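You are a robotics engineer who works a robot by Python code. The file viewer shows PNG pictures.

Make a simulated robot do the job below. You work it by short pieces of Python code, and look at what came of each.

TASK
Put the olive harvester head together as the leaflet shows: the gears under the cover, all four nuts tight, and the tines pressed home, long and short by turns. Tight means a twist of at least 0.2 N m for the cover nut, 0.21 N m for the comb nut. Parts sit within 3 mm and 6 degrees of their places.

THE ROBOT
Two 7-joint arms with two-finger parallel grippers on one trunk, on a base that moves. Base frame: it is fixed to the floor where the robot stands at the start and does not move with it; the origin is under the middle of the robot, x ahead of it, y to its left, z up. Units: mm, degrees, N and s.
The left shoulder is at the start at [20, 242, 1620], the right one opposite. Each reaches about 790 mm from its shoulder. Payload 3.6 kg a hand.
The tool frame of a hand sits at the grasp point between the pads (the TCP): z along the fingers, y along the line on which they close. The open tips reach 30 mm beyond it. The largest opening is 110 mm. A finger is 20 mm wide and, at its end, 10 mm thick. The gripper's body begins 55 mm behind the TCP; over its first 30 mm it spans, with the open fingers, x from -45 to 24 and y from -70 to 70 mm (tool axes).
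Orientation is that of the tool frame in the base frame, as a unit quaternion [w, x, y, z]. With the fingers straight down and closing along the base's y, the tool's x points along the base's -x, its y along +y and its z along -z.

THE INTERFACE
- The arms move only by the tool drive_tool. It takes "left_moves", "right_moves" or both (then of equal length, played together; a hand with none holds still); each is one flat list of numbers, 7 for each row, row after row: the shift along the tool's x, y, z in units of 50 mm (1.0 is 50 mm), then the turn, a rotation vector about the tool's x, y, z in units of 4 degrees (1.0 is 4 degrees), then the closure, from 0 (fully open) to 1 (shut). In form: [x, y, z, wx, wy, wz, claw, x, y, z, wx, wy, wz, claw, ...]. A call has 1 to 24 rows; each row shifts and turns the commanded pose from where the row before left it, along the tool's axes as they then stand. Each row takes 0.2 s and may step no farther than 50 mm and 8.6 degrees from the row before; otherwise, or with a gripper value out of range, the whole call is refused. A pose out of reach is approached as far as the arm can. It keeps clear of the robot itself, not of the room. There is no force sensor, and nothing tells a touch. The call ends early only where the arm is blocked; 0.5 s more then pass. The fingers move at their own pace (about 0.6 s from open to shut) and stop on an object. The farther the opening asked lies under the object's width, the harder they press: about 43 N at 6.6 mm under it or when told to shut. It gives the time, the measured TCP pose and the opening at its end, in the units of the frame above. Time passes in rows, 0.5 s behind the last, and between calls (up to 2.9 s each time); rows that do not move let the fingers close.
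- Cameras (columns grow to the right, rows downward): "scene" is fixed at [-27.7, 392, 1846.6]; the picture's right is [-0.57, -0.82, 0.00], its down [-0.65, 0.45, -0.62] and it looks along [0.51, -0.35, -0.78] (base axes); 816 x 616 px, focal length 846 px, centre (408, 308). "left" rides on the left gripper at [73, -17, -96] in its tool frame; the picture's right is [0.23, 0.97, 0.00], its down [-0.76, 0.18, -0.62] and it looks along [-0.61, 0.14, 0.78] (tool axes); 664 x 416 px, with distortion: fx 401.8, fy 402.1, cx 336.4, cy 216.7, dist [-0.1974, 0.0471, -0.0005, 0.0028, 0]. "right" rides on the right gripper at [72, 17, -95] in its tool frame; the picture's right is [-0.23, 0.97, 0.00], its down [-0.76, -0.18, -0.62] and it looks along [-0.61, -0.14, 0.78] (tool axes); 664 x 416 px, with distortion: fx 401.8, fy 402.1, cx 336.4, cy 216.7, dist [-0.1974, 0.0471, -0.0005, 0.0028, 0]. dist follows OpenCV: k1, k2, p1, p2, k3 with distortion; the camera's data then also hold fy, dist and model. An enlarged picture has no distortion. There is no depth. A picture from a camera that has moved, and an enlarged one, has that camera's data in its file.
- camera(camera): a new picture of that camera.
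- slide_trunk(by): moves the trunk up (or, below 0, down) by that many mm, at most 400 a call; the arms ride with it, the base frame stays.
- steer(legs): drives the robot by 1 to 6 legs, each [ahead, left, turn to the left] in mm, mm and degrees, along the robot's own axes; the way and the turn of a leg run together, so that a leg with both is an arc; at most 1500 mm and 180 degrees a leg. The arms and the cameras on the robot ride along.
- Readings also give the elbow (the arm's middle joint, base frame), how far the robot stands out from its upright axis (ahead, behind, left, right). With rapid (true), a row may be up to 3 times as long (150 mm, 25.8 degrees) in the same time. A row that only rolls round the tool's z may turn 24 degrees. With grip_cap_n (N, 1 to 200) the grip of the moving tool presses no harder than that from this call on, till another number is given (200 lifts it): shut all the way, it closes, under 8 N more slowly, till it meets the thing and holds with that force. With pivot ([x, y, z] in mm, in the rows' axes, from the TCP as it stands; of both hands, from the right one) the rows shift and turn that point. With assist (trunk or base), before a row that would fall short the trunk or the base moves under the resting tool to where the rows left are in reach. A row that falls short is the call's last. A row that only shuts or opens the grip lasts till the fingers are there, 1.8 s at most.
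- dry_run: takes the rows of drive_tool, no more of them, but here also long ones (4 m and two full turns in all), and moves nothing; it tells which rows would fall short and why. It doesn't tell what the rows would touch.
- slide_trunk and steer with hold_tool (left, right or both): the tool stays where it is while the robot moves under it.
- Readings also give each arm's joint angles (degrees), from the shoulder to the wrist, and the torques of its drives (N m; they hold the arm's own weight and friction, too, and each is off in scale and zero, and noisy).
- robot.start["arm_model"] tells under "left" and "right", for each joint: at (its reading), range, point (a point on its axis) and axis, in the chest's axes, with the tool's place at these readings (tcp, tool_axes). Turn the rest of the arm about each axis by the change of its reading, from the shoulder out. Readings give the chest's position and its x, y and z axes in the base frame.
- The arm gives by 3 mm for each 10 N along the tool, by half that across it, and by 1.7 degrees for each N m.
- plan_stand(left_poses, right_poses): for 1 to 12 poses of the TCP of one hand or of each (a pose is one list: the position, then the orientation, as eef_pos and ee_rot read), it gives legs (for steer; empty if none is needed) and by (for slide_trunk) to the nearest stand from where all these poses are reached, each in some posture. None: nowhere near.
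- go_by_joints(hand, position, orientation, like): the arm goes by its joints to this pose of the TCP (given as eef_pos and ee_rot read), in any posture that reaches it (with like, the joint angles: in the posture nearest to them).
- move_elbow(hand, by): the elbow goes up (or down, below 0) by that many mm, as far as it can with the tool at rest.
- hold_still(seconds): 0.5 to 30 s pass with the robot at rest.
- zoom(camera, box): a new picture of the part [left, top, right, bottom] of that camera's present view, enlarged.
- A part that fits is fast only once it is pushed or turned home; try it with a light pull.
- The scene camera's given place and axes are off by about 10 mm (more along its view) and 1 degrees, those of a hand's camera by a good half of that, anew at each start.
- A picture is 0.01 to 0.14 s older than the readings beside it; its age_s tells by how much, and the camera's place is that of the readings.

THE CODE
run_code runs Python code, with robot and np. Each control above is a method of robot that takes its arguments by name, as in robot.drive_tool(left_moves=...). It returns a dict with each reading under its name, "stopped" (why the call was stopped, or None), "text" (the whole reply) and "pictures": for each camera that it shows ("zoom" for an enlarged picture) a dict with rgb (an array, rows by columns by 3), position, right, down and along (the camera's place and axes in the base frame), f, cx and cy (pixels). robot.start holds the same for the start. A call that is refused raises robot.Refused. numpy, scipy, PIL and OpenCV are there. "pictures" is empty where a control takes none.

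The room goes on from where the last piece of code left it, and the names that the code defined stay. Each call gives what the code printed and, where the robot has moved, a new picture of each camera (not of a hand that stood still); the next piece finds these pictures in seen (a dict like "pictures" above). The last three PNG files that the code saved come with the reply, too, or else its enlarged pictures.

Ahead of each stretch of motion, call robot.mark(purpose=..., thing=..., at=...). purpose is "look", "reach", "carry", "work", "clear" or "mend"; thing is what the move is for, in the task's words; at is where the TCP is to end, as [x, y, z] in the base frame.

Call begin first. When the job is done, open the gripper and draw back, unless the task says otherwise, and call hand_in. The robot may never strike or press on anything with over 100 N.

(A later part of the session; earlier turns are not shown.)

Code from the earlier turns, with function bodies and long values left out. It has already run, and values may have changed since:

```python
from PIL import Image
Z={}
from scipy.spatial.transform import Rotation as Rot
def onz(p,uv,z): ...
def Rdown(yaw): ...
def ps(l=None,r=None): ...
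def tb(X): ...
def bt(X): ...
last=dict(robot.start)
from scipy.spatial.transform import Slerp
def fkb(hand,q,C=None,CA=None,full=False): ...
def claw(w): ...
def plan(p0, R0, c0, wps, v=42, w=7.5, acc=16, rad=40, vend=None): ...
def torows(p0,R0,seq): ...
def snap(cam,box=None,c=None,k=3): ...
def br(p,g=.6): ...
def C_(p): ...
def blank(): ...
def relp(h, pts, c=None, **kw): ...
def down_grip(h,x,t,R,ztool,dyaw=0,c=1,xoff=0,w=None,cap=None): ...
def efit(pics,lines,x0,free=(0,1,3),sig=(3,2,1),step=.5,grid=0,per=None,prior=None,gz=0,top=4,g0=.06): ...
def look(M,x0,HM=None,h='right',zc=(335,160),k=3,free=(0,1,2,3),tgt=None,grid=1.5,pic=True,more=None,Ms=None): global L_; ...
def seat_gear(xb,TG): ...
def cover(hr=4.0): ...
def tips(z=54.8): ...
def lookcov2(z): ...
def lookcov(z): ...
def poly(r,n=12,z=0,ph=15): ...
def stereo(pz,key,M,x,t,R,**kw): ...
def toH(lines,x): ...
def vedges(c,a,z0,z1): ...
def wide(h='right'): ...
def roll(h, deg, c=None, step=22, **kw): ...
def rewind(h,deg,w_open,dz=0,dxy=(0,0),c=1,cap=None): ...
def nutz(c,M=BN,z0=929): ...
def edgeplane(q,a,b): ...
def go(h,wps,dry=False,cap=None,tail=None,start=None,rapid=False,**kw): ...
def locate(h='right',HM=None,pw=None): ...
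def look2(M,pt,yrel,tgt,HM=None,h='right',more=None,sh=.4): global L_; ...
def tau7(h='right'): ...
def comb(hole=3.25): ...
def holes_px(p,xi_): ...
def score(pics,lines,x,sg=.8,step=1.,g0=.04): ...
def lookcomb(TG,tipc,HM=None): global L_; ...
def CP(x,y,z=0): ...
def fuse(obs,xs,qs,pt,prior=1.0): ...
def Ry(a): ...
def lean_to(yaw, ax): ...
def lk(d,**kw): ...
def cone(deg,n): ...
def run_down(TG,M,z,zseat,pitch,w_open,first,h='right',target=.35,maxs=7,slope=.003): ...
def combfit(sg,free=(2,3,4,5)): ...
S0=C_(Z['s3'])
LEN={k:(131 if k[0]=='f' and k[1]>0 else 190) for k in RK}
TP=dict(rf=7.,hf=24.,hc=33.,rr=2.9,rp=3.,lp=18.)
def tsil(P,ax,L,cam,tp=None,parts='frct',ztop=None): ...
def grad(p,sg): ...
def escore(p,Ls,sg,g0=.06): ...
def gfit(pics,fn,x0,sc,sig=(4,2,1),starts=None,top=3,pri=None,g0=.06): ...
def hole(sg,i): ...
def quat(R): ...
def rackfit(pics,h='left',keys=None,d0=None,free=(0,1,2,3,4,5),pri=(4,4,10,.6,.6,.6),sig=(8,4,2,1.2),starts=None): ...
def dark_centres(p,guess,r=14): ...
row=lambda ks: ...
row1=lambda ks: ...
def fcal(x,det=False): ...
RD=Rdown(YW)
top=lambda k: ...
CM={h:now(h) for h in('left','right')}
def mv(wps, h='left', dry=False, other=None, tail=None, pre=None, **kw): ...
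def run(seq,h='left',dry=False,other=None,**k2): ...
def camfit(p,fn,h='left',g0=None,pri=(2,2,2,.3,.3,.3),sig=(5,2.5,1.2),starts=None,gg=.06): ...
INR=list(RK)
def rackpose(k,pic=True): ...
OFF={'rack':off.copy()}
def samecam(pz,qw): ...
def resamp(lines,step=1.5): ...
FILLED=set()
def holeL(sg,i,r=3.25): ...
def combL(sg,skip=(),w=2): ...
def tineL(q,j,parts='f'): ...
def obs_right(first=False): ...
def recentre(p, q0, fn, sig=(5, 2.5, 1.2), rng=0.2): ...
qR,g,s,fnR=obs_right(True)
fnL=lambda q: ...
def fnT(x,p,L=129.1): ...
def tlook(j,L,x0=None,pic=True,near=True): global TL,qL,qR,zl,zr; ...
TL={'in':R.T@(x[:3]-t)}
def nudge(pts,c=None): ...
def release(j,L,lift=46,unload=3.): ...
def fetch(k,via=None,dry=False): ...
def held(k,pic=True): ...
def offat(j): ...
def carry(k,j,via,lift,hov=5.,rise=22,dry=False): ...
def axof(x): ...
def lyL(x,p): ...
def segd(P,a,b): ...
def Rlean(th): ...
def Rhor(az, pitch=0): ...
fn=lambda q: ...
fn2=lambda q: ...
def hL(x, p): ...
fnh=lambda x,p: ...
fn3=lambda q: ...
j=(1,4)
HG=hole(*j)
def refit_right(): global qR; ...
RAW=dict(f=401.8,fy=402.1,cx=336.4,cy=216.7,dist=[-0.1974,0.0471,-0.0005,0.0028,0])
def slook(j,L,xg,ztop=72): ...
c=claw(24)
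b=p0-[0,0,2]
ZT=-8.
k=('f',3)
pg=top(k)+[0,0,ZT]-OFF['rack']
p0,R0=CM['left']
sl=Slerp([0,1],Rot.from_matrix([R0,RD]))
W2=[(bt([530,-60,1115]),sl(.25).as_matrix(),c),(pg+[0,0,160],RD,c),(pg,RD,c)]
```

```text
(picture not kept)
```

```python
robot.mark(purpose='reach',thing='short tine',at=[*map(float,top(k)+[0,0,ZT])])
mv(W2,v=48,w=8.4,acc=18,vend=10)
x=held(k)
if abs(x[0])<3 and abs(x[1])<2:
    nudge([[0,0,0]],c=1); x=held(k)
```

```text
22 rows t=419.1 cmd [505.2 184.  921.6] read-cmd [-1.5 -0.9  2.7] [ 0.13 -0.18  0.2 ] w 24.3 q [0, 18, 42, 73, 45, -102, -55]
in hand [-0.82  1.17  0.52 -0.07] 0.34
1 rows t=420.1 cmd [505.2 184.  921.6] read-cmd [-1.3 -0.8  2.4] [ 0.12 -0.14  0.26] w 4.2 q [0, 18, 42, 73, 45, -102, -55]
in hand [-0.67  0.07  0.55 -0.12] 0.34
at 420 s; pictures: scene, left, a.png
```

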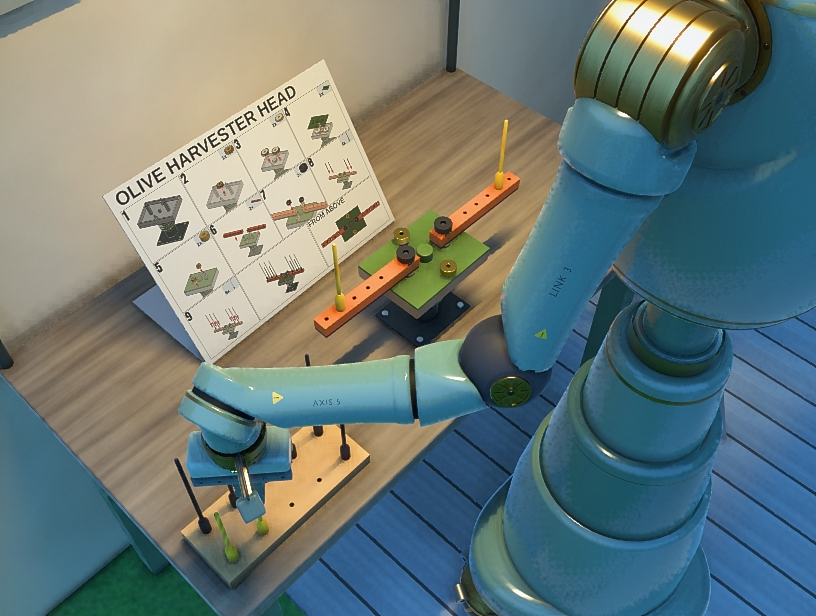

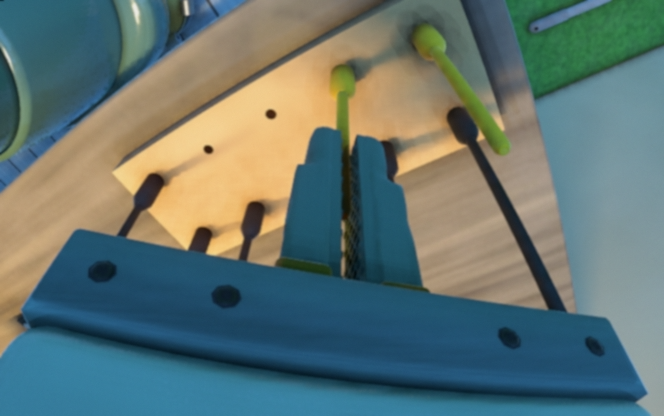

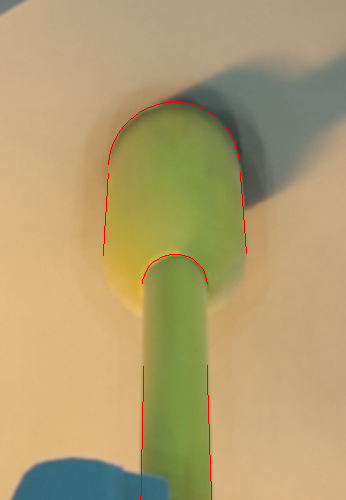

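```python
def swivel():
    q=np.array(last['left_joint angles']); X,_,pts,axs=fkb('left',q,full=True); S_,E_,W_=pts[1],pts[3],pts[5]; a=(W_-S_)/np.linalg.norm(W_-S_); c_=S_+a*((E_-S_)@a); dn=np.array([0,0,-1.])+a*a[2]; dn/=np.linalg.norm(dn); lf=np.cross(a,dn); lf*=np.sign(np.cross([0,0,1],a)@lf)
    r=E_-c_; print('elbow',tb(E_).round(),tb(last['left_elbow']).round(),'radius',np.linalg.norm(r).round(),'swivel out',np.degrees(np.arctan2(r@lf,r@dn)).round(),'centre z',c_[2].round()); 
swivel()
j=(-1,2); carry(k,j,[],228,dry=True)
p0,R0=CM['left']
o=robot.dry_run(left_moves=sum(torows(p0,R0,[(p0+[0,0,228],RD,1),(hole(*j)+[0,0,160],RD,1)]),[])); print({a:b for a,b in o.items() if a not in('pictures','arm_model')}['text'][:1500])
```

```text
elbow [ 308.  -23. 1166.] [ 308.  -22. 1167.] radius 154.0 swivel out 18.0 centre z 1275.0
21 rows: every row is in reach
every row is in reach
at 420 s; pictures: scene
```

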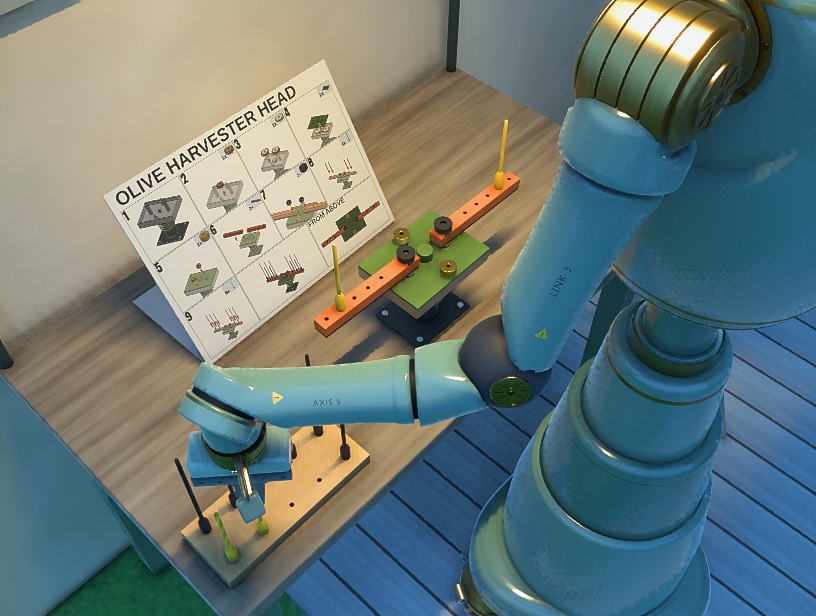

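```python
def carry(k,j,via,lift,hov=5.,rise=22,dry=False,v=44,acc=11):
    L=LEN[k]; p0,R0=CM['left']; HG=hole(*j); ph=HG+[0,0,TP['lp']+hov]-RD@TL['in']-offat(j)
    wps=[(p0+[0,0,lift],RD,1)]+[(np.array(v_,float),RD,1) for v_ in via]+[(ph+[0,0,rise],RD,1),(ph,RD,1)]
    if not mv(wps,dry=True,v=v,acc=acc,vend=10) or dry: return
    robot.mark(purpose='carry',thing=('long' if L>150 else 'short')+' tine',at=[*map(float,HG+[0,0,L+ZT])])
    mv(wps,v=v,acc=acc,vend=10); INR.remove(k)
    if last['left_grip_width']<2.5: print('LOST'); return
    d=tlook(j,L); OFF[j]=TL['t']-CM['left'][0]; return d
d=carry(k,j,[],228)
```

```text
23 rows: every row is in reach
23 rows t=426.2 cmd [ 611.5 -355.9 1077.3] read-cmd [ 0.6 -1.2  1.8] [ 0.12 -0.07  0.15] w 0.3 q [36, 10, -61, 99, 86, -135, 74]
LOST
at 427 s; pictures: scene, left
```

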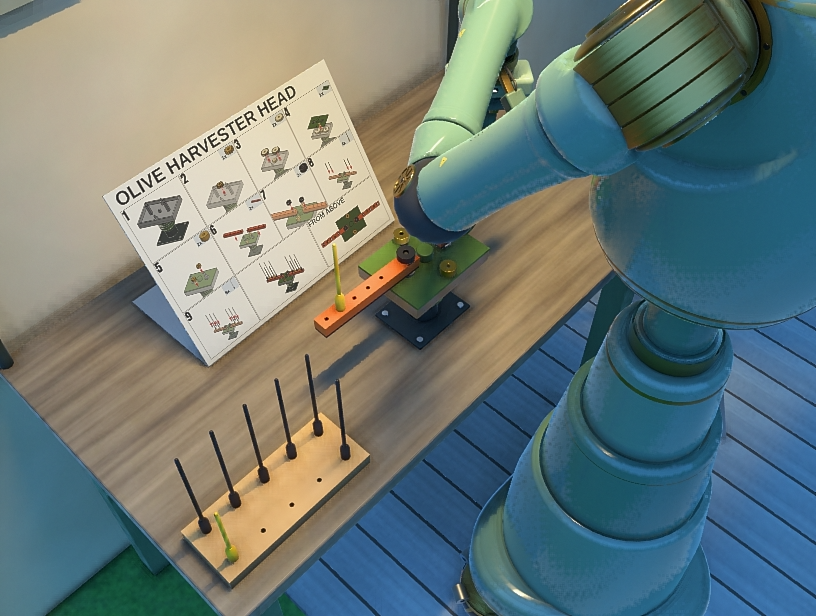

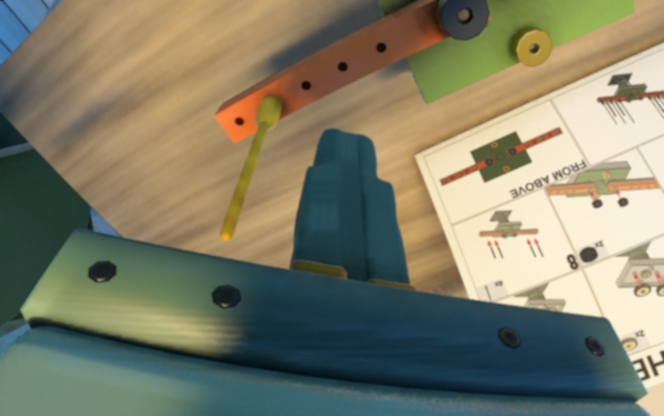

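```python
Image.fromarray(br(snap('scene',box=[230,300,630,616]),.7)['rgb']).save('a.png')
Image.fromarray(br(snap('right',box=[0,0,664,300]),.7)['rgb']).save('b.png')
Image.fromarray(br(snap('scene',box=[330,60,660,380]),.7)['rgb']).save('c.png')
print(last['text'])
```

```text
t: 426.2
left_eef_pos: [672.6, -221.7, 1078.7]
left_ee_rot: [-0.001, 0.258, 0.966, 0.002]
left_grip_width: 0.3
left_joint angles: [35.5, 10.2, -60.6, 98.7, 86.5, -134.7, 73.6]
left_joint torques: [8.68, -3.83, 4.87, 3.15, 0.03, -0.08, -0.15]
left_elbow: [489.8, -7.9, 1212.6]
right_eef_pos: [593.3, -455.1, 1050.6]
right_ee_rot: [0.228, -0.661, 0.686, 0.204]
right_grip_width: 107.8
right_joint angles: [38.6, 70.9, -95.6, 129.8, 45.8, -32.1, 5.5]
right_joint torques: [5.39, 4.56, 3.22, 4.27, -0.1, 0.45, -0.04]
right_elbow: [551.0, -812.6, 1357.5]
left joints allow a turn about the tool's z of: [240.0, -100.0]
trunk travel left (down, up): [-573.0, 190.0]
robot x, y, heading: [339.6, -313.9, 12.0]
stands out: [405.0, 296.0, 335.0, 593.0]
chest position: [342.4, -314.5, 1459.7]
chest axes: [[0.9775, 0.2105, -0.011], [-0.2105, 0.9776, 0.0002], [0.0108, 0.0022, 0.9999]]
at 427 s; pictures: a.png, b.png, c.png
```

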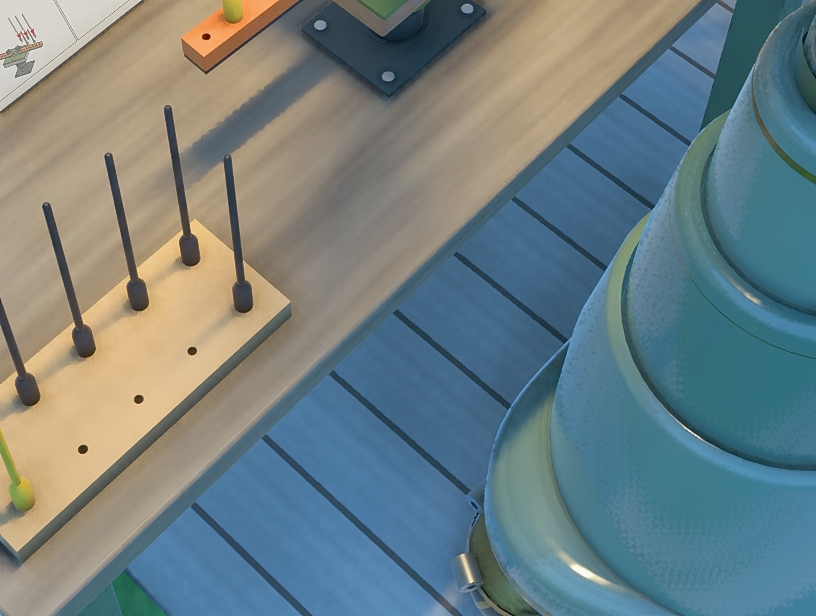

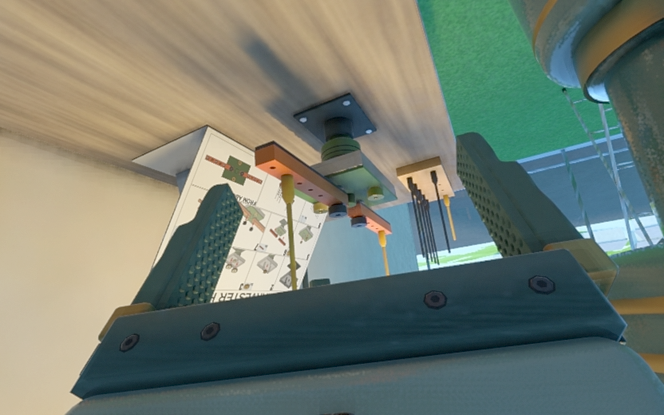

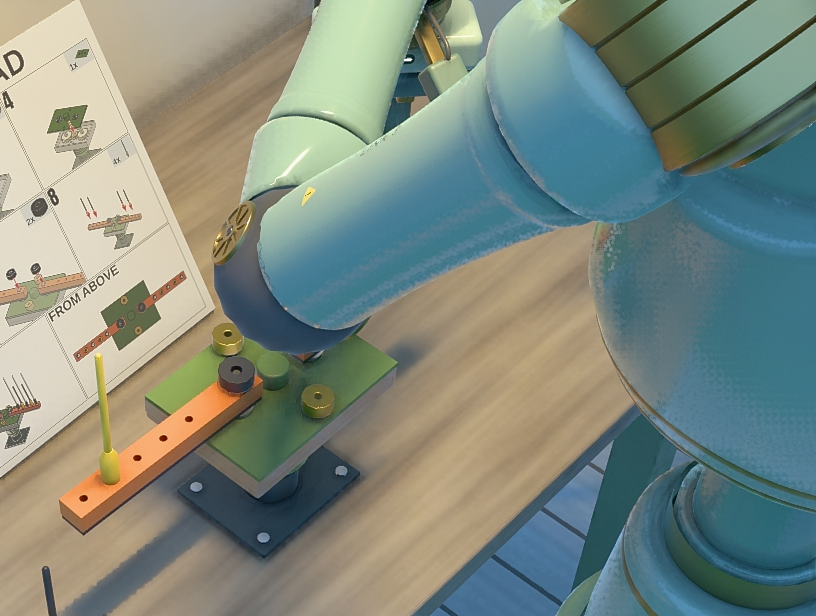

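```python
for uv in [(270,615),(470,615),(816,615),(816,330),(590,290),(430,450),(0,615),(0,420),(150,615)]: print(uv,tb(onz(S0,uv,0)).round())
for uv in [(440,0),(664,0),(470,110),(590,120),(560,20),(600,135)]: print('R',uv,tb(onz(dict(qR,**RAW),uv,0)).round())
Image.fromarray(br(snap('right',box=[420,0,664,160]),.6)['rgb']).save('a.png')
Image.fromarray(br(snap('scene',box=[0,250,330,616]),.7)['rgb']).save('b.png')
Image.fromarray(br(snap('scene',box=[440,300,816,616]),.7)['rgb']).save('c.png')
```

```text
(270, 615) [695. 141.   0.]
(470, 615) [ 381. -157.    0.]
(816, 615) [-164. -673.    0.]
(816, 330) [  199. -1395.    -0.]
(590, 290) [  732. -1086.     0.]
(430, 450) [ 716. -395.    0.]
(0, 615) [1119.  542.    0.]
(0, 420) [1560.  289.    0.]
(150, 615) [883. 319.   0.]
R (440, 0) [441. 505.   0.]
R (664, 0) [-458.  904.    0.]
R (470, 110) [ 455. 1414.    0.]
R (590, 120) [-289. 1996.    0.]
R (560, 20) [-12. 841.   0.]
R (600, 135) [-411. 2323.    0.]
at 427 s; pictures: a.png, b.png, c.png
```

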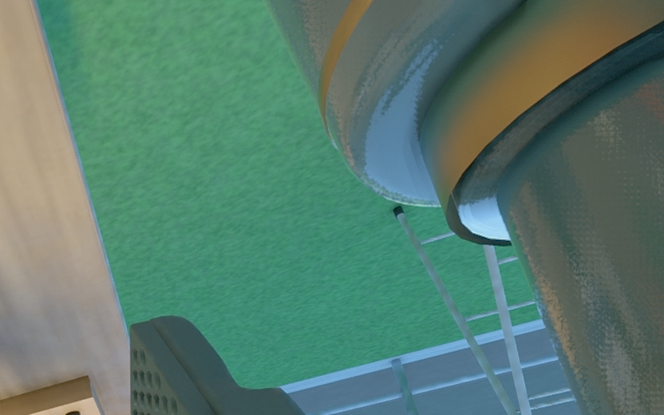

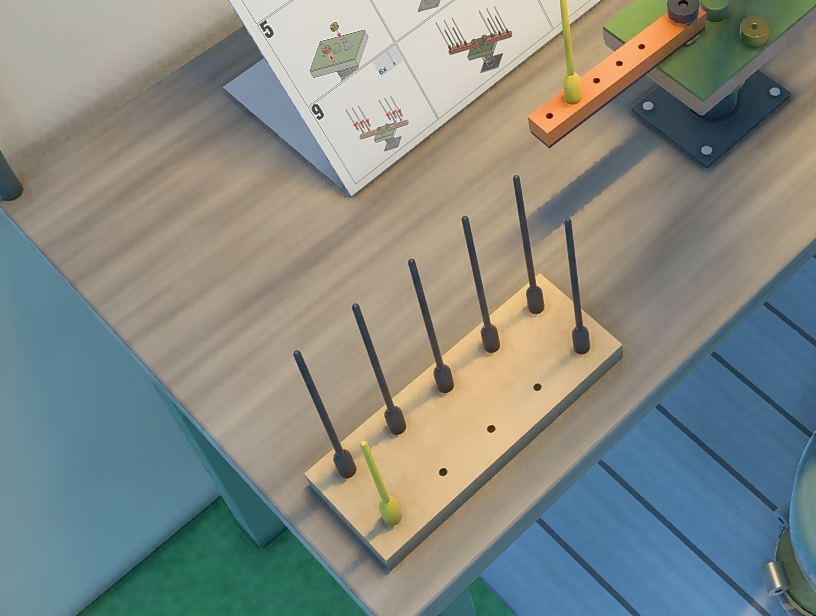

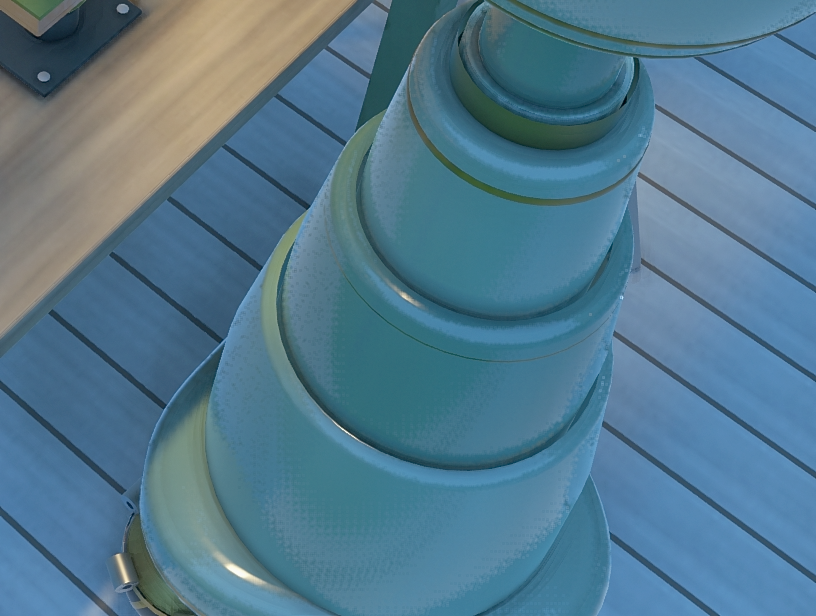

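```python
for z in (31,60,90,120,160,220,300):
    print(z,ps(l=[[*map(float,bt([200,150,z])),*quat(Rdown(12))]]))
print({k_:v for k_,v in robot.start.items() if k_ not in('pictures','arm_model','text')})
Image.fromarray(br(snap('left',box=[0,0,664,260]),.7)['rgb']).save('a.png')
Image.fromarray(br(snap('right',box=[270,90,480,220]),.7)['rgb']).save('b.png')
Image.fromarray(br(snap('scene',box=[170,380,340,560]),.7)['rgb']).save('c.png')
```

```text
31 (None, None)
60 (None, None)
90 (None, None)
120 (None, None)
160 (None, None)
220 ([[-225.0, 225.0, 0.0]], -500.0)
300 ([[-150.0, 225.0, 0.0]], -500.0)
{'stopped': None, 't': 0.0, 'left_eef_pos': [345.9, 545.5, 1241.7], 'left_ee_rot': [-0.008, 0.0, 1.0, -0.005], 'left_grip_width': 109.9, 'left_joint angles': [14.6, 60.7, -16.9, 71.9, 95.3, -100.1, 22.8], 'left_joint torques': [6.64, 10.69, 7.15, 1.88, 0.1, -0.24, -0.11], 'left_elbow': [87.4, 511.9, 1473.2], 'right_eef_pos': [368.0, -179.9, 1161.3], 'right_ee_rot': [0.004, -0.002, 1.0, -0.002], 'right_grip_width': 109.8, 'right_joint angles': [8.9, -6.3, -9.1, 91.8, 39.3, -127.7, 54.0], 'right_joint torques': [9.75, -3.97, -1.22, 6.17, -0.11, -0.03, -0.04], 'right_elbow': [96.2, -200.5, 1319.4], 'trunk travel left (down, up)': [-733.0, 30.0], 'robot x, y, heading': [-0.3, 2.8, -0.1], 'stands out': [425.0, 271.0, 617.0, 331.0], 'chest position': [-16.2, -29.7, 1620.6], 'chest axes': [[0.9999, -0.0002, 0.0102], [0.0, 0.9998, 0.0181], [-0.0102, -0.0181, 0.9998]]}
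at 427 s; pictures: scene, a.png, b.png, c.png
```

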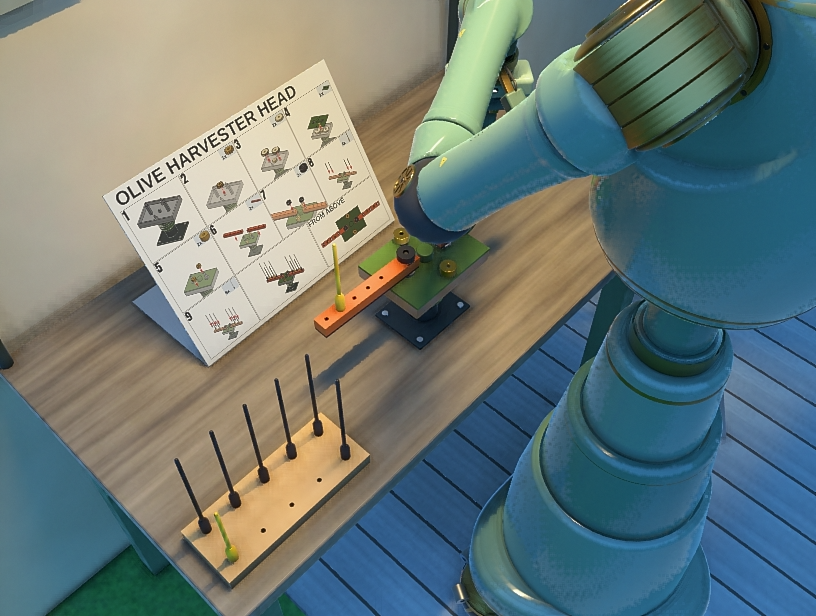

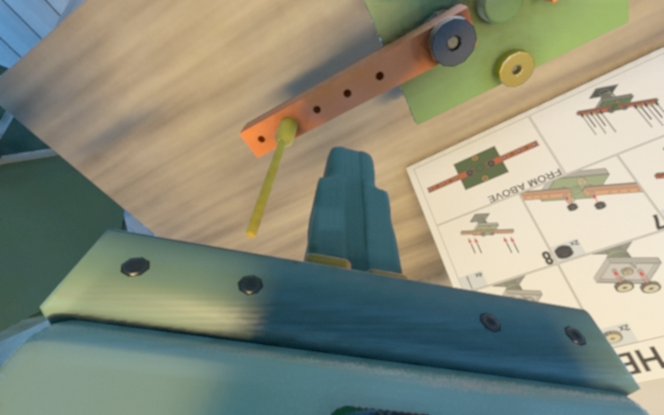

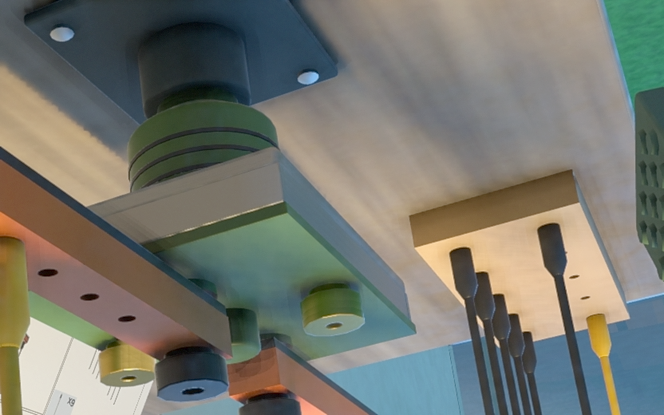

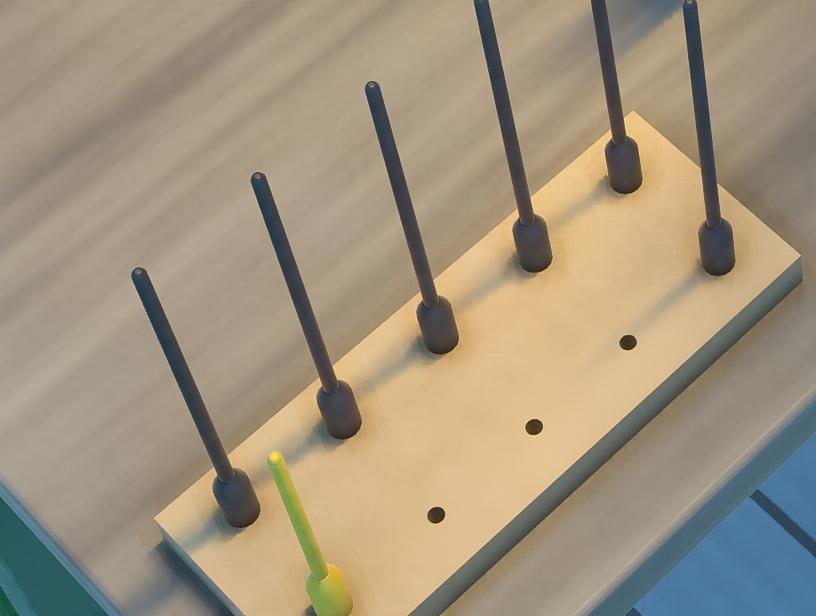

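```python
RL=RD@Rot.from_euler('y',27,degrees=True).as_matrix(); print(tb(RL[:,2]),tb(RL[:,0]))
p0=CM['left'][0]; pl_=bt([385,170,1130])
W=[(p0+[0,0,60],RD,claw(24)),(bt([560,-60,1150]),RD,claw(24)),(pl_,RL,claw(24))]
if mv(W,dry=True):
    robot.mark(purpose='look',thing='dropped short tine',at=[*map(float,pl_)])
    t0=last['t']; mv(W,v=42)
    Z['f1']=snap('left'); Image.fromarray(br(snap('left',box=[0,0,340,260]),.7)['rgb']).save('a.png'); Image.fromarray(br(snap('left',box=[324,0,664,300]),.7)['rgb']).save('b.png')
```

```text
[-0.34  0.3  -0.89] [-0.66  0.6   0.45]
18 rows: every row is in reach
18 rows t=431.1 cmd [ 385.  170. 1130.] read-cmd [ 0.2 -2.8  3.3] [ 0.29 -0.06 -0.01] w 24.5 q [-6, 112, -51, 124, 89, -67, 13]
at 431 s; pictures: scene, left, a.png, b.png
```

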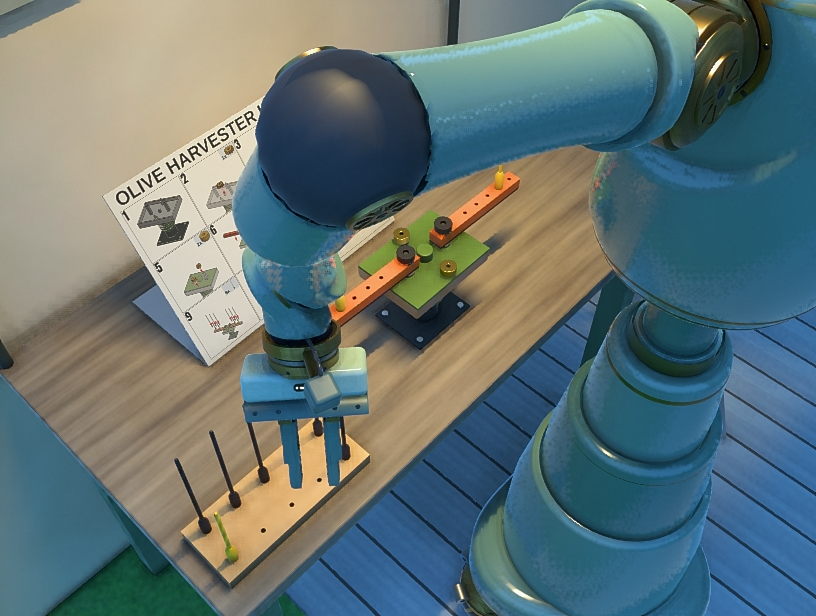

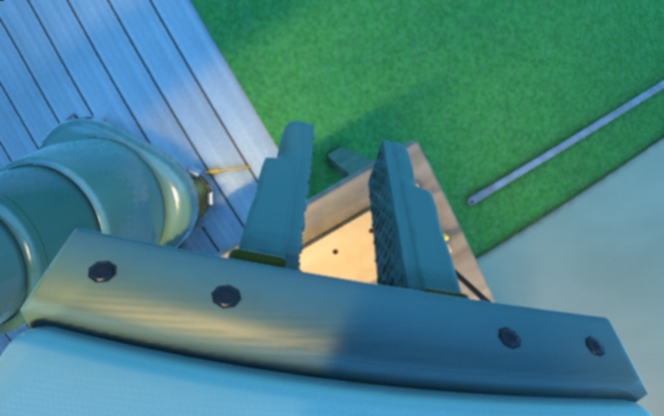

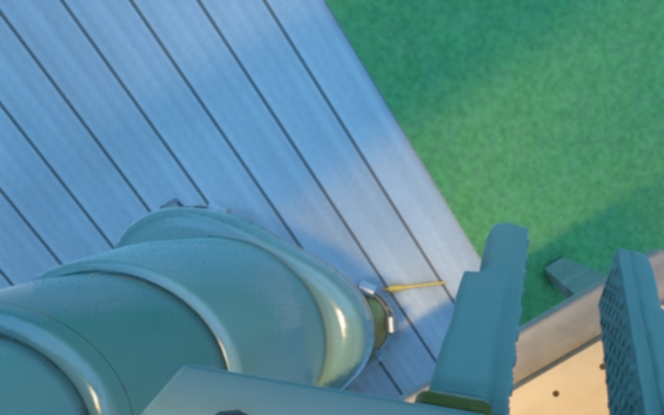

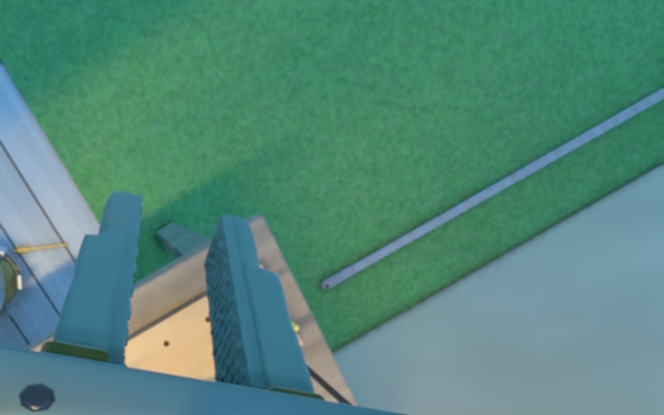

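```python
Z['f2']=snap('left',c=(226,171),k=6); q=C_(Z['f2']); Image.fromarray(br(Z['f2'],.8)['rgb']).save('a.png')
qf=C_(Z['f1'])
for n,uv in dict(peg=(204,173),tip=(249,167),poleA=(472,201),poleB=(663,85),leg=(335,158),edgeA=(190,0),edgeB=(275,155),wheel=(213,195),wheel2=(78,117)).items(): print(n,tb(onz(qf,uv,3)).round())
p0,R0=CM['left']
import re
for xy in [(450,-60),(520,-100),(400,0),(600,-120),(300,0)]:
    for z in (32,70,100,130,160,190):
        t_=robot.dry_run(left_moves=sum(torows(p0,R0,[(bt([*xy,z]),Rdown(12),0)]),[]))['text'].split('\n')[0]
        print(xy,z,t_[t_.find('(row'):][:260])
    print()
```

```text
peg [ 330. -150.    3.]
tip [387. -19.   3.]
poleA [850. 561.   3.]
poleB [ 853. 1472.    3.]
leg [497. 227.   3.]
edgeA [-147.   83.    3.]
edgeB [396.  70.   3.]
wheel [ 403. -163.    3.]
wheel2 [ -37. -412.    3.]
(450, -60) 32 (row 1: the arm is stretched; short by 715.0 mm and 31.0 degrees; no clear posture reaches the last pose from here; with assist the robot looks for a place from which the rows are in reach)
(450, -60) 70 (row 1: the arm is stretched; short by 677.0 mm and 31.0 degrees; no clear posture reaches the last pose from here; with assist the robot looks for a place from which the rows are in reach)
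(450, -60) 100 (row 1: the arm is stretched; short by 646.0 mm and 30.0 degrees; no clear posture reaches the last pose from here; with assist the robot looks for a place from which the rows are in reach)
(450, -60) 130 (row 1: the arm is stretched; short by 614.0 mm and 29.0 degrees; the last pose is in reach with the trunk moved by -550.0 mm; with assist the robot looks for a place from which the rows are in reach)
(450, -60) 160 (row 1: the arm is stretched; short by 584.0 mm and 29.0 degrees; the last pose is in reach with the trunk moved by -550.0 mm; with assist the robot looks for a place from which the rows are in reach)
(450, -60) 190 (row 1: the arm is stretched; short by 552.0 mm and 28.0 degrees; the last pose is in reach with the trunk moved by -550.0 mm; with assist the robot looks for a place from which the rows are in reach)

(520, -100) 32 (row 1: the arm is stretched; short by 729.0 mm and 32.0 degrees; no clear posture reaches the last pose from here; with assist the robot looks for a place from which the rows are in reach)
(520, -100) 70 (row 1: the arm is stretched; short by 691.0 mm and 31.0 degrees; no clear posture reaches the last pose from here; with assist the robot looks for a place from which the rows are in reach)
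(520, -100) 100 (row 1: the arm is stretched; short by 660.0 mm and 30.0 degrees; no clear posture reaches the last pose from here; with assist the robot looks for a place from which the rows are in reach)
(520, -100) 130 (row 1: the arm is stretched; short by 629.0 mm and 30.0 degrees; the last pose is in reach with the trunk moved by -550.0 mm; with assist the robot looks for a place from which the rows are in reach)
(520, -100) 160 (row 1: the arm is stretched; short by 598.0 mm and 29.0 degrees; the last pose is in reach with the trunk moved by -550.0 mm; with assist the robot looks for a place from which the rows are in reach)
(520, -100) 190 (row 1: the arm is stretched; short by 568.0 mm and 28.0 degrees; the last pose is in reach with the trunk moved by -550.0 mm; with assist the robot looks for a place from which the rows are in reach)

(400, 0) 32 (row 1: the arm is stretched; short by 710.0 mm and 32.0 degrees; no clear posture reaches the last pose from here; with assist the robot looks for a place from which the rows are in reach)
(400, 0) 70 (row 1: the arm is stretched; short by 672.0 mm and 31.0 degrees; no clear posture reaches the last pose from here; with assist the robot looks for a place from which the rows are in reach)
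(400, 0) 100 (row 1: the arm is stretched; short by 641.0 mm and 30.0 degrees; no clear posture reaches the last pose from here; with assist the robot looks for a place from which the rows are in reach)
(400, 0) 130 (row 1: the arm is stretched; short by 610.0 mm and 29.0 degrees; the last pose is in reach with the trunk moved by -550.0 mm; with assist the robot looks for a place from which the rows are in reach)
(400, 0) 160 (row 1: the arm is stretched; short by 579.0 mm and 29.0 degrees; the last pose is in reach with the trunk moved by -550.0 mm; with assist the robot looks for a place from which the rows are in reach)
(400, 0) 190 (row 1: the arm is stretched; short by 548.0 mm and 28.0 degrees; the last pose is in reach with the trunk moved by -550.0 mm; with assist the robot looks for a place from which the rows are in reach)

(600, -120) 32 (row 1: the arm is stretched; short by 749.0 mm and 32.0 degrees; no clear posture reaches the last pose from here; with assist the robot looks for a place from which the rows are in reach)
(600, -120) 70 (row 1: the arm is stretched; short by 712.0 mm and 31.0 degrees; no clear posture reaches the last pose from here; with assist the robot looks for a place from which the rows are in reach)
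(600, -120) 100 (row 1: the arm is stretched; short by 682.0 mm and 31.0 degrees; no clear posture reaches the last pose from here; with assist the robot looks for a place from which the rows are in reach)
(600, -120) 130 (row 1: the arm is stretched; short by 652.0 mm and 30.0 degrees; the last pose is in reach with the trunk moved by -550.0 mm; with assist the robot looks for a place from which the rows are in reach)
(600, -120) 160 (row 1: the arm is stretched; short by 622.0 mm and 29.0 degrees; the last pose is in reach with the trunk moved by -550.0 mm; with assist the robot looks for a place from which the rows are in reach)
(600, -120) 190 (row 1: the arm is stretched; short by 592.0 mm and 29.0 degrees; the last pose is in reach with the trunk moved by -550.0 mm; with assist the robot looks for a place from which the rows are in reach)

(300, 0) 32 (row 1: the arm is stretched; short by 703.0 mm and 31.0 degrees; no clear posture reaches the last pose from here; with assist the robot looks for a place from which the rows are in reach)
(300, 0) 70 (row 1: the arm is stretched; short by 663.0 mm and 30.0 degrees; no clear posture reaches the last pose from here; with assist the robot looks for a place from which the rows are in reach)
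(300, 0) 100 (row 1: the arm is stretched; short by 632.0 mm and 30.0 degrees; no clear posture reaches the last pose from here; with assist the robot looks for a place from which the rows are in reach)
(300, 0) 130 (row 1: the arm is stretched; short by 602.0 mm and 29.0 degrees; no clear posture reaches the last pose from here; with assist the robot looks for a place from which the rows are in reach)
(300, 0) 160 (row 1: the arm is stretched; short by 572.0 mm and 28.0 degrees; the last pose is in reach with the trunk moved by -550.0 mm; with assist the robot looks for a place from which the rows are in reach)
(300, 0) 190 (row 1: the arm is stretched; short by 540.0 mm and 28.0 degrees; the last pose is in reach with the trunk moved by -550.0 mm; with assist the robot looks for a place from which the rows are in reach)
at 431 s; pictures: scene, a.png
```

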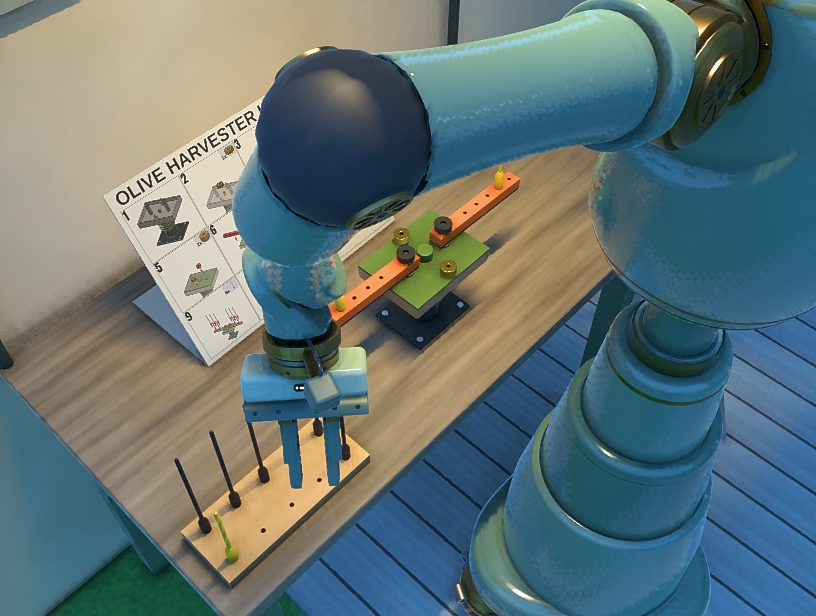

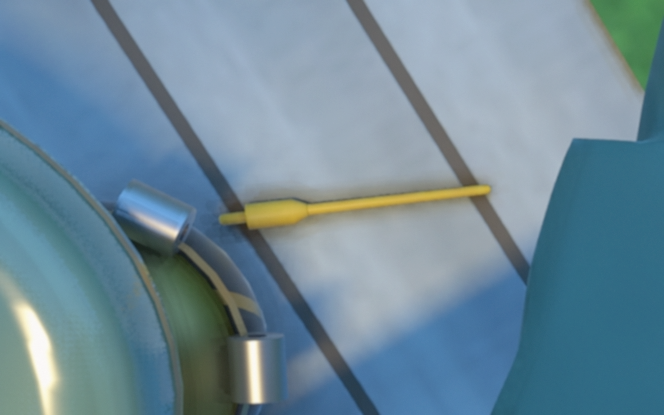

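```python
k=('f',4); pg=top(k)+[0,0,ZT]-bt([1.0,-1.2,1.2])
W=[(pg+[0,0,130],RD,claw(24)),(pg,RD,claw(24))]
if mv(W,dry=True,v=40,vend=9):
    robot.mark(purpose='reach',thing='short tine',at=[*map(float,top(k)+[0,0,ZT])])
    mv(W,v=40,vend=9); x=held(k,pic=False)
    if abs(x[0])<3 and abs(x[1])<2:
        dy=RD@[x[0],x[1],0]; nudge([dy]); nudge([[0,0,0]],c=1)
        robot.mark(purpose='carry',thing='short tine',at=[*map(float,hole(-1,2)+[0,0,121])])
        mv([(CM['left'][0]+[0,0,45],RD,1)],v=16,acc=7); x=held(k); INR.remove(k)
```

```text
11 rows: every row is in reach
11 rows t=433.7 cmd [505.8 234.4 920.9] read-cmd [-1.4 -1.1  2.4] [ 0.13 -0.05  0.  ] w 24.5 q [7, 66, -47, 58, 101, -52, -47]
in hand [-0.56 -0.58  0.22 -0.05] 0.36
1 rows t=434.2 cmd [505.8 233.5 920.9] read-cmd [-1.2 -2.   0.9] [ 0.17 -0.01  0.06] w 24.5 q [7, 66, -47, 59, 101, -52, -47]
1 rows t=434.8 cmd [505.8 233.5 920.9] read-cmd [-0.9 -0.4  2.4] [ 0.18 -0.    0.11] w 4.6 q [7, 67, -47, 59, 101, -52, -47]
5 rows t=436.2 cmd [505.8 233.5 965.9] read-cmd [-2.1 -1.7  1.3] [ 0.21 -0.07  0.11] w 4.6 q [4, 76, -47, 71, 102, -52, -40]
in hand [ 0.47  0.03  0.53 -0.1 ] 0.42
at 436 s; pictures: scene, left, a.png
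```

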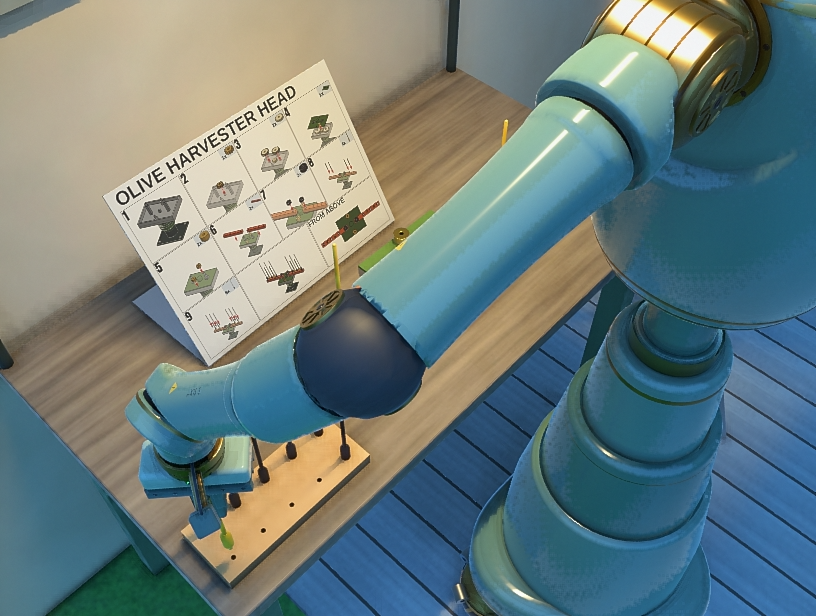

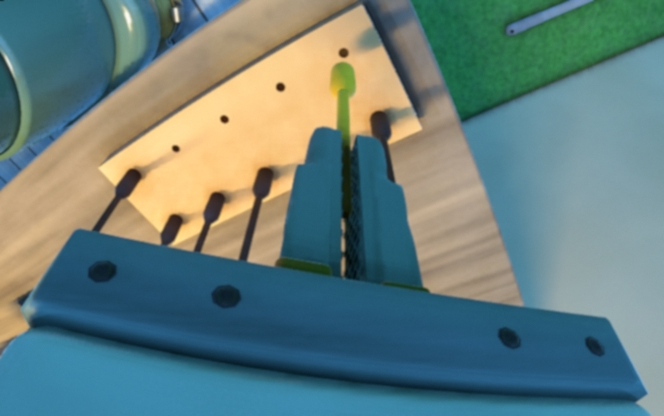

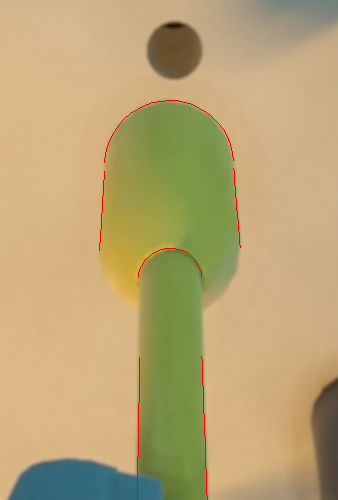

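```python
p0=CM['left'][0]; t0=last['t']
W=[(np.r_[p0[:2],1175],RD,1),(bt([665,205,1175]),RD,1),(bt([668,120,1160]),RD,1)]
if mv(W,dry=True,v=30,acc=9,rad=25):
    n=len(plan(p0,RD,1,W,v=30,acc=9,rad=25)); mv(W,v=30,acc=9,rad=25); print('extra time',last['t']-t0-n*.2-.3)
    if last['left_grip_width']>2.5: x=held(k)
```

```text
19 rows: every row is in reach
19 rows t=440.6 cmd [ 668.  120. 1160.] read-cmd [ 0.5 -2.9  1.5] [ 0.22 -0.13  0.04] w 4.6 q [28, 64, -26, 89, 105, -115, 6]
extra time 0.30000000000003385
in hand [ 0.36  0.    0.53 -0.09] 0.39
at 441 s; pictures: scene, left, a.png
```

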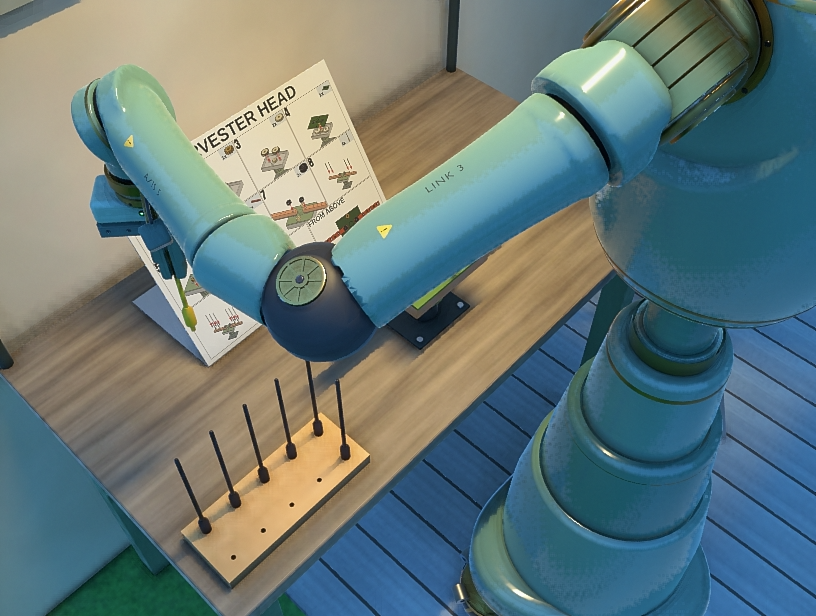

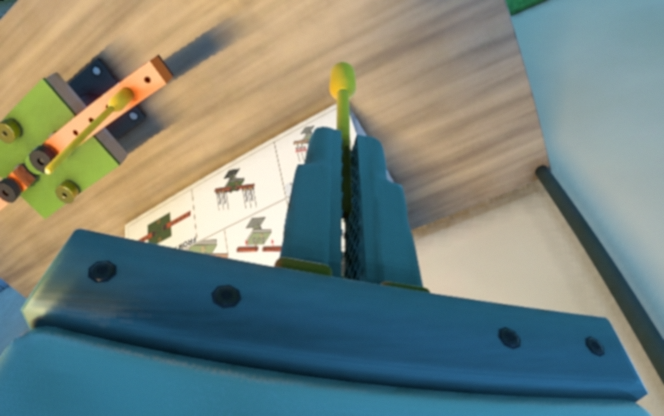

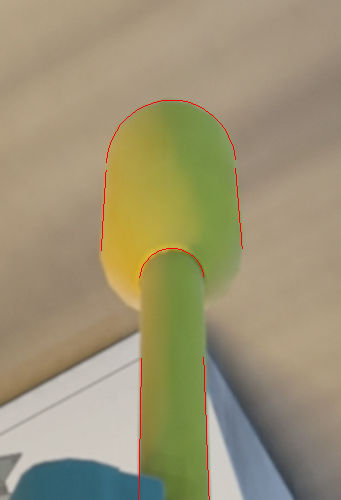

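```python
j=(-1,2); HG=hole(*j); OFF[j]=bt([1.6,0,2.0])
ph=HG+[0,0,TP['lp']+5]-RD@TL['in']-OFF[j]; p0=CM['left'][0]; t0=last['t']
W=[(bt([672,-130,1135]),RD,1),(ph+[0,0,35],RD,1),(ph,RD,1)]
if mv(W,dry=True,v=30,acc=9,rad=30):
    n=len(plan(p0,RD,1,W,v=30,acc=9,rad=30)); mv(W,v=30,acc=9,rad=30); print('extra time',last['t']-t0-n*.2-.3)
    if last['left_grip_width']>2.5: d=tlook(j,129.1); OFF[j]=TL['t']-CM['left'][0]
```

```text
21 rows: every row is in reach
21 rows t=445.3 cmd [ 612.6 -356.2 1077.3] read-cmd [ 1.4 -0.4  1.5] [0.18 0.01 0.06] w 4.6 q [41, 12, -67, 98, 88, -128, 74]
extra time 0.19999999999998846
R cam [-0.29 -0.08 -0.11  0.01 -0.04 -0.  ] 0.55 [-0.1  0.3] L 0.2 [1.  0.4] tool [ 614.23 -355.74 1079.03] [-29.77  -0.03   0.16] act-cmd [1.64 0.45 1.69]
tilt [-0.48  0.02] 0.27 in tool [  0.25  -0.15 122.46] TIP-HOLE [0.08 0.59 4.03] ferrule gap 18.53
at 445 s; pictures: scene, left, a.png
```

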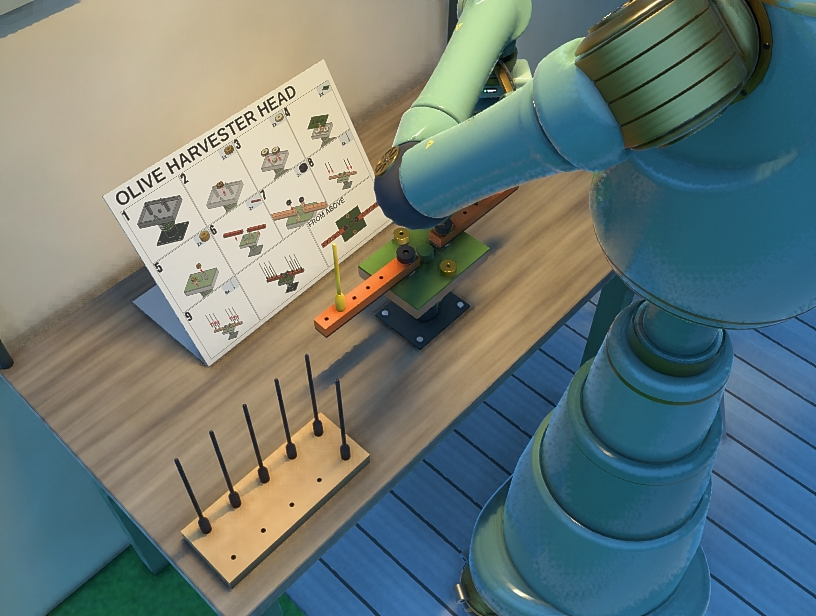

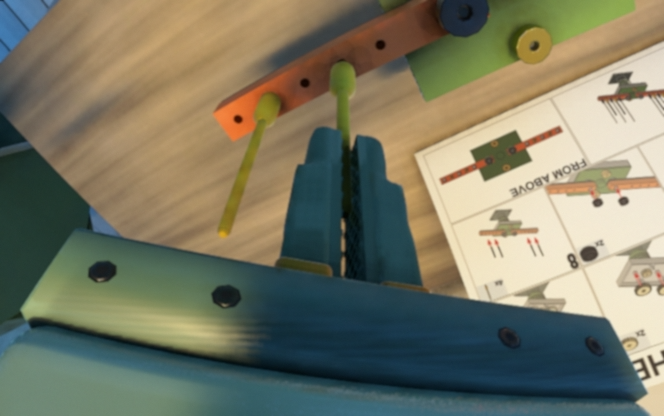

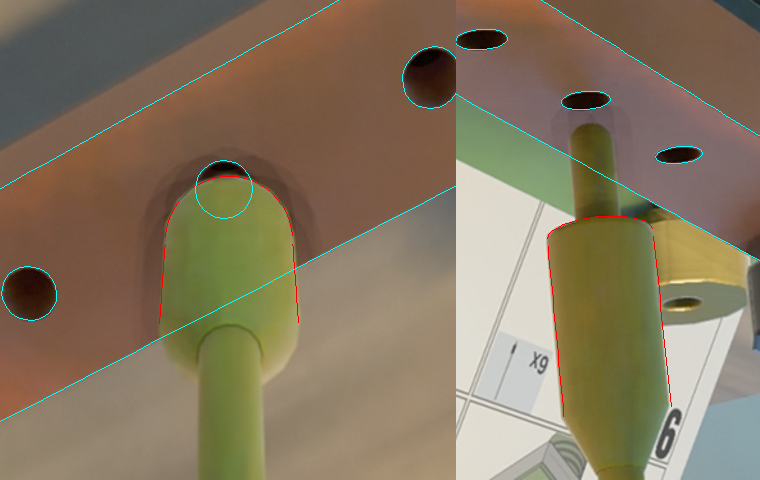

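```python
def enter(j,L,d):
    e=-d*[.9,.9,0]; h=d[2]
    nudge([e+[0,0,-h*.35],e+[0,0,-h*.8],e+[0,0,-h-1.5],e+[0,0,-h-4],e+[0,0,-h-5.5]])
    return tlook(j,L,pic=True)
def press(j,L,d,extra=5.0):
    gap=d[2]+TP['lp']; robot.mark(purpose='work',thing=('long' if L>150 else 'short')+' tine',at=[*map(float,hole(*j)+[0,0,L+ZT])])
    D_=gap+extra
    nudge([[0,0,-3.5],[0,0,-7],[0,0,-gap],[0,0,-gap-extra*.6],[0,0,-D_],[0,0,-D_],[0,0,-D_+4],[0,0,-gap+1.5],[0,0,-gap+3.2]])
    return tlook(j,L)
d=enter(j,129.1,d)
if d[2]<-3 and np.hypot(d[0],d[1])<.6: d=press(j,129.1,d)
```

```text
5 rows t=446.8 cmd [ 612.5 -356.7 1067.8] read-cmd [ 2.  -1.   2.1] [0.17 0.01 0.32] w 4.6 q [40, 12, -67, 97, 86, -126, 72]
R cam [-0.18  0.28 -0.09 -0.01 -0.04  0.  ] 0.54 [-0.   0.4] L 0.2 [ 1. -0.] tool [ 614.3  -356.92 1070.09] [-29.8   -0.06   0.39] act-cmd [ 1.79 -0.2   2.28]
tilt [-0.28  0.02] 0.25 in tool [  0.31  -0.1  122.36] TIP-HOLE [ 0.02 -0.01 -4.81] ferrule gap 9.69
9 rows t=449.2 cmd [ 612.5 -356.7 1061.3] read-cmd [ 2.5 -1.4 -0. ] [0.17 0.02 0.17] w 4.6 q [39, 12, -67, 96, 84, -124, 70]
R cam [ 0.41 -0.38 -0.27  0.04  0.02 -0.01] 0.53 [-0.1  0.2] L 0.19 [0.7 0.7] tool [ 614.49 -356.91 1060.74] [-29.63  -0.12   0.37] act-cmd [ 1.98 -0.19 -0.58]
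tilt [-0.29 -0.36] 0.25 in tool [  0.43   0.05 122.75] TIP-HOLE [  0.1    0.24 -14.55] ferrule gap -0.05
at 449 s; pictures: scene, left, a.png
```

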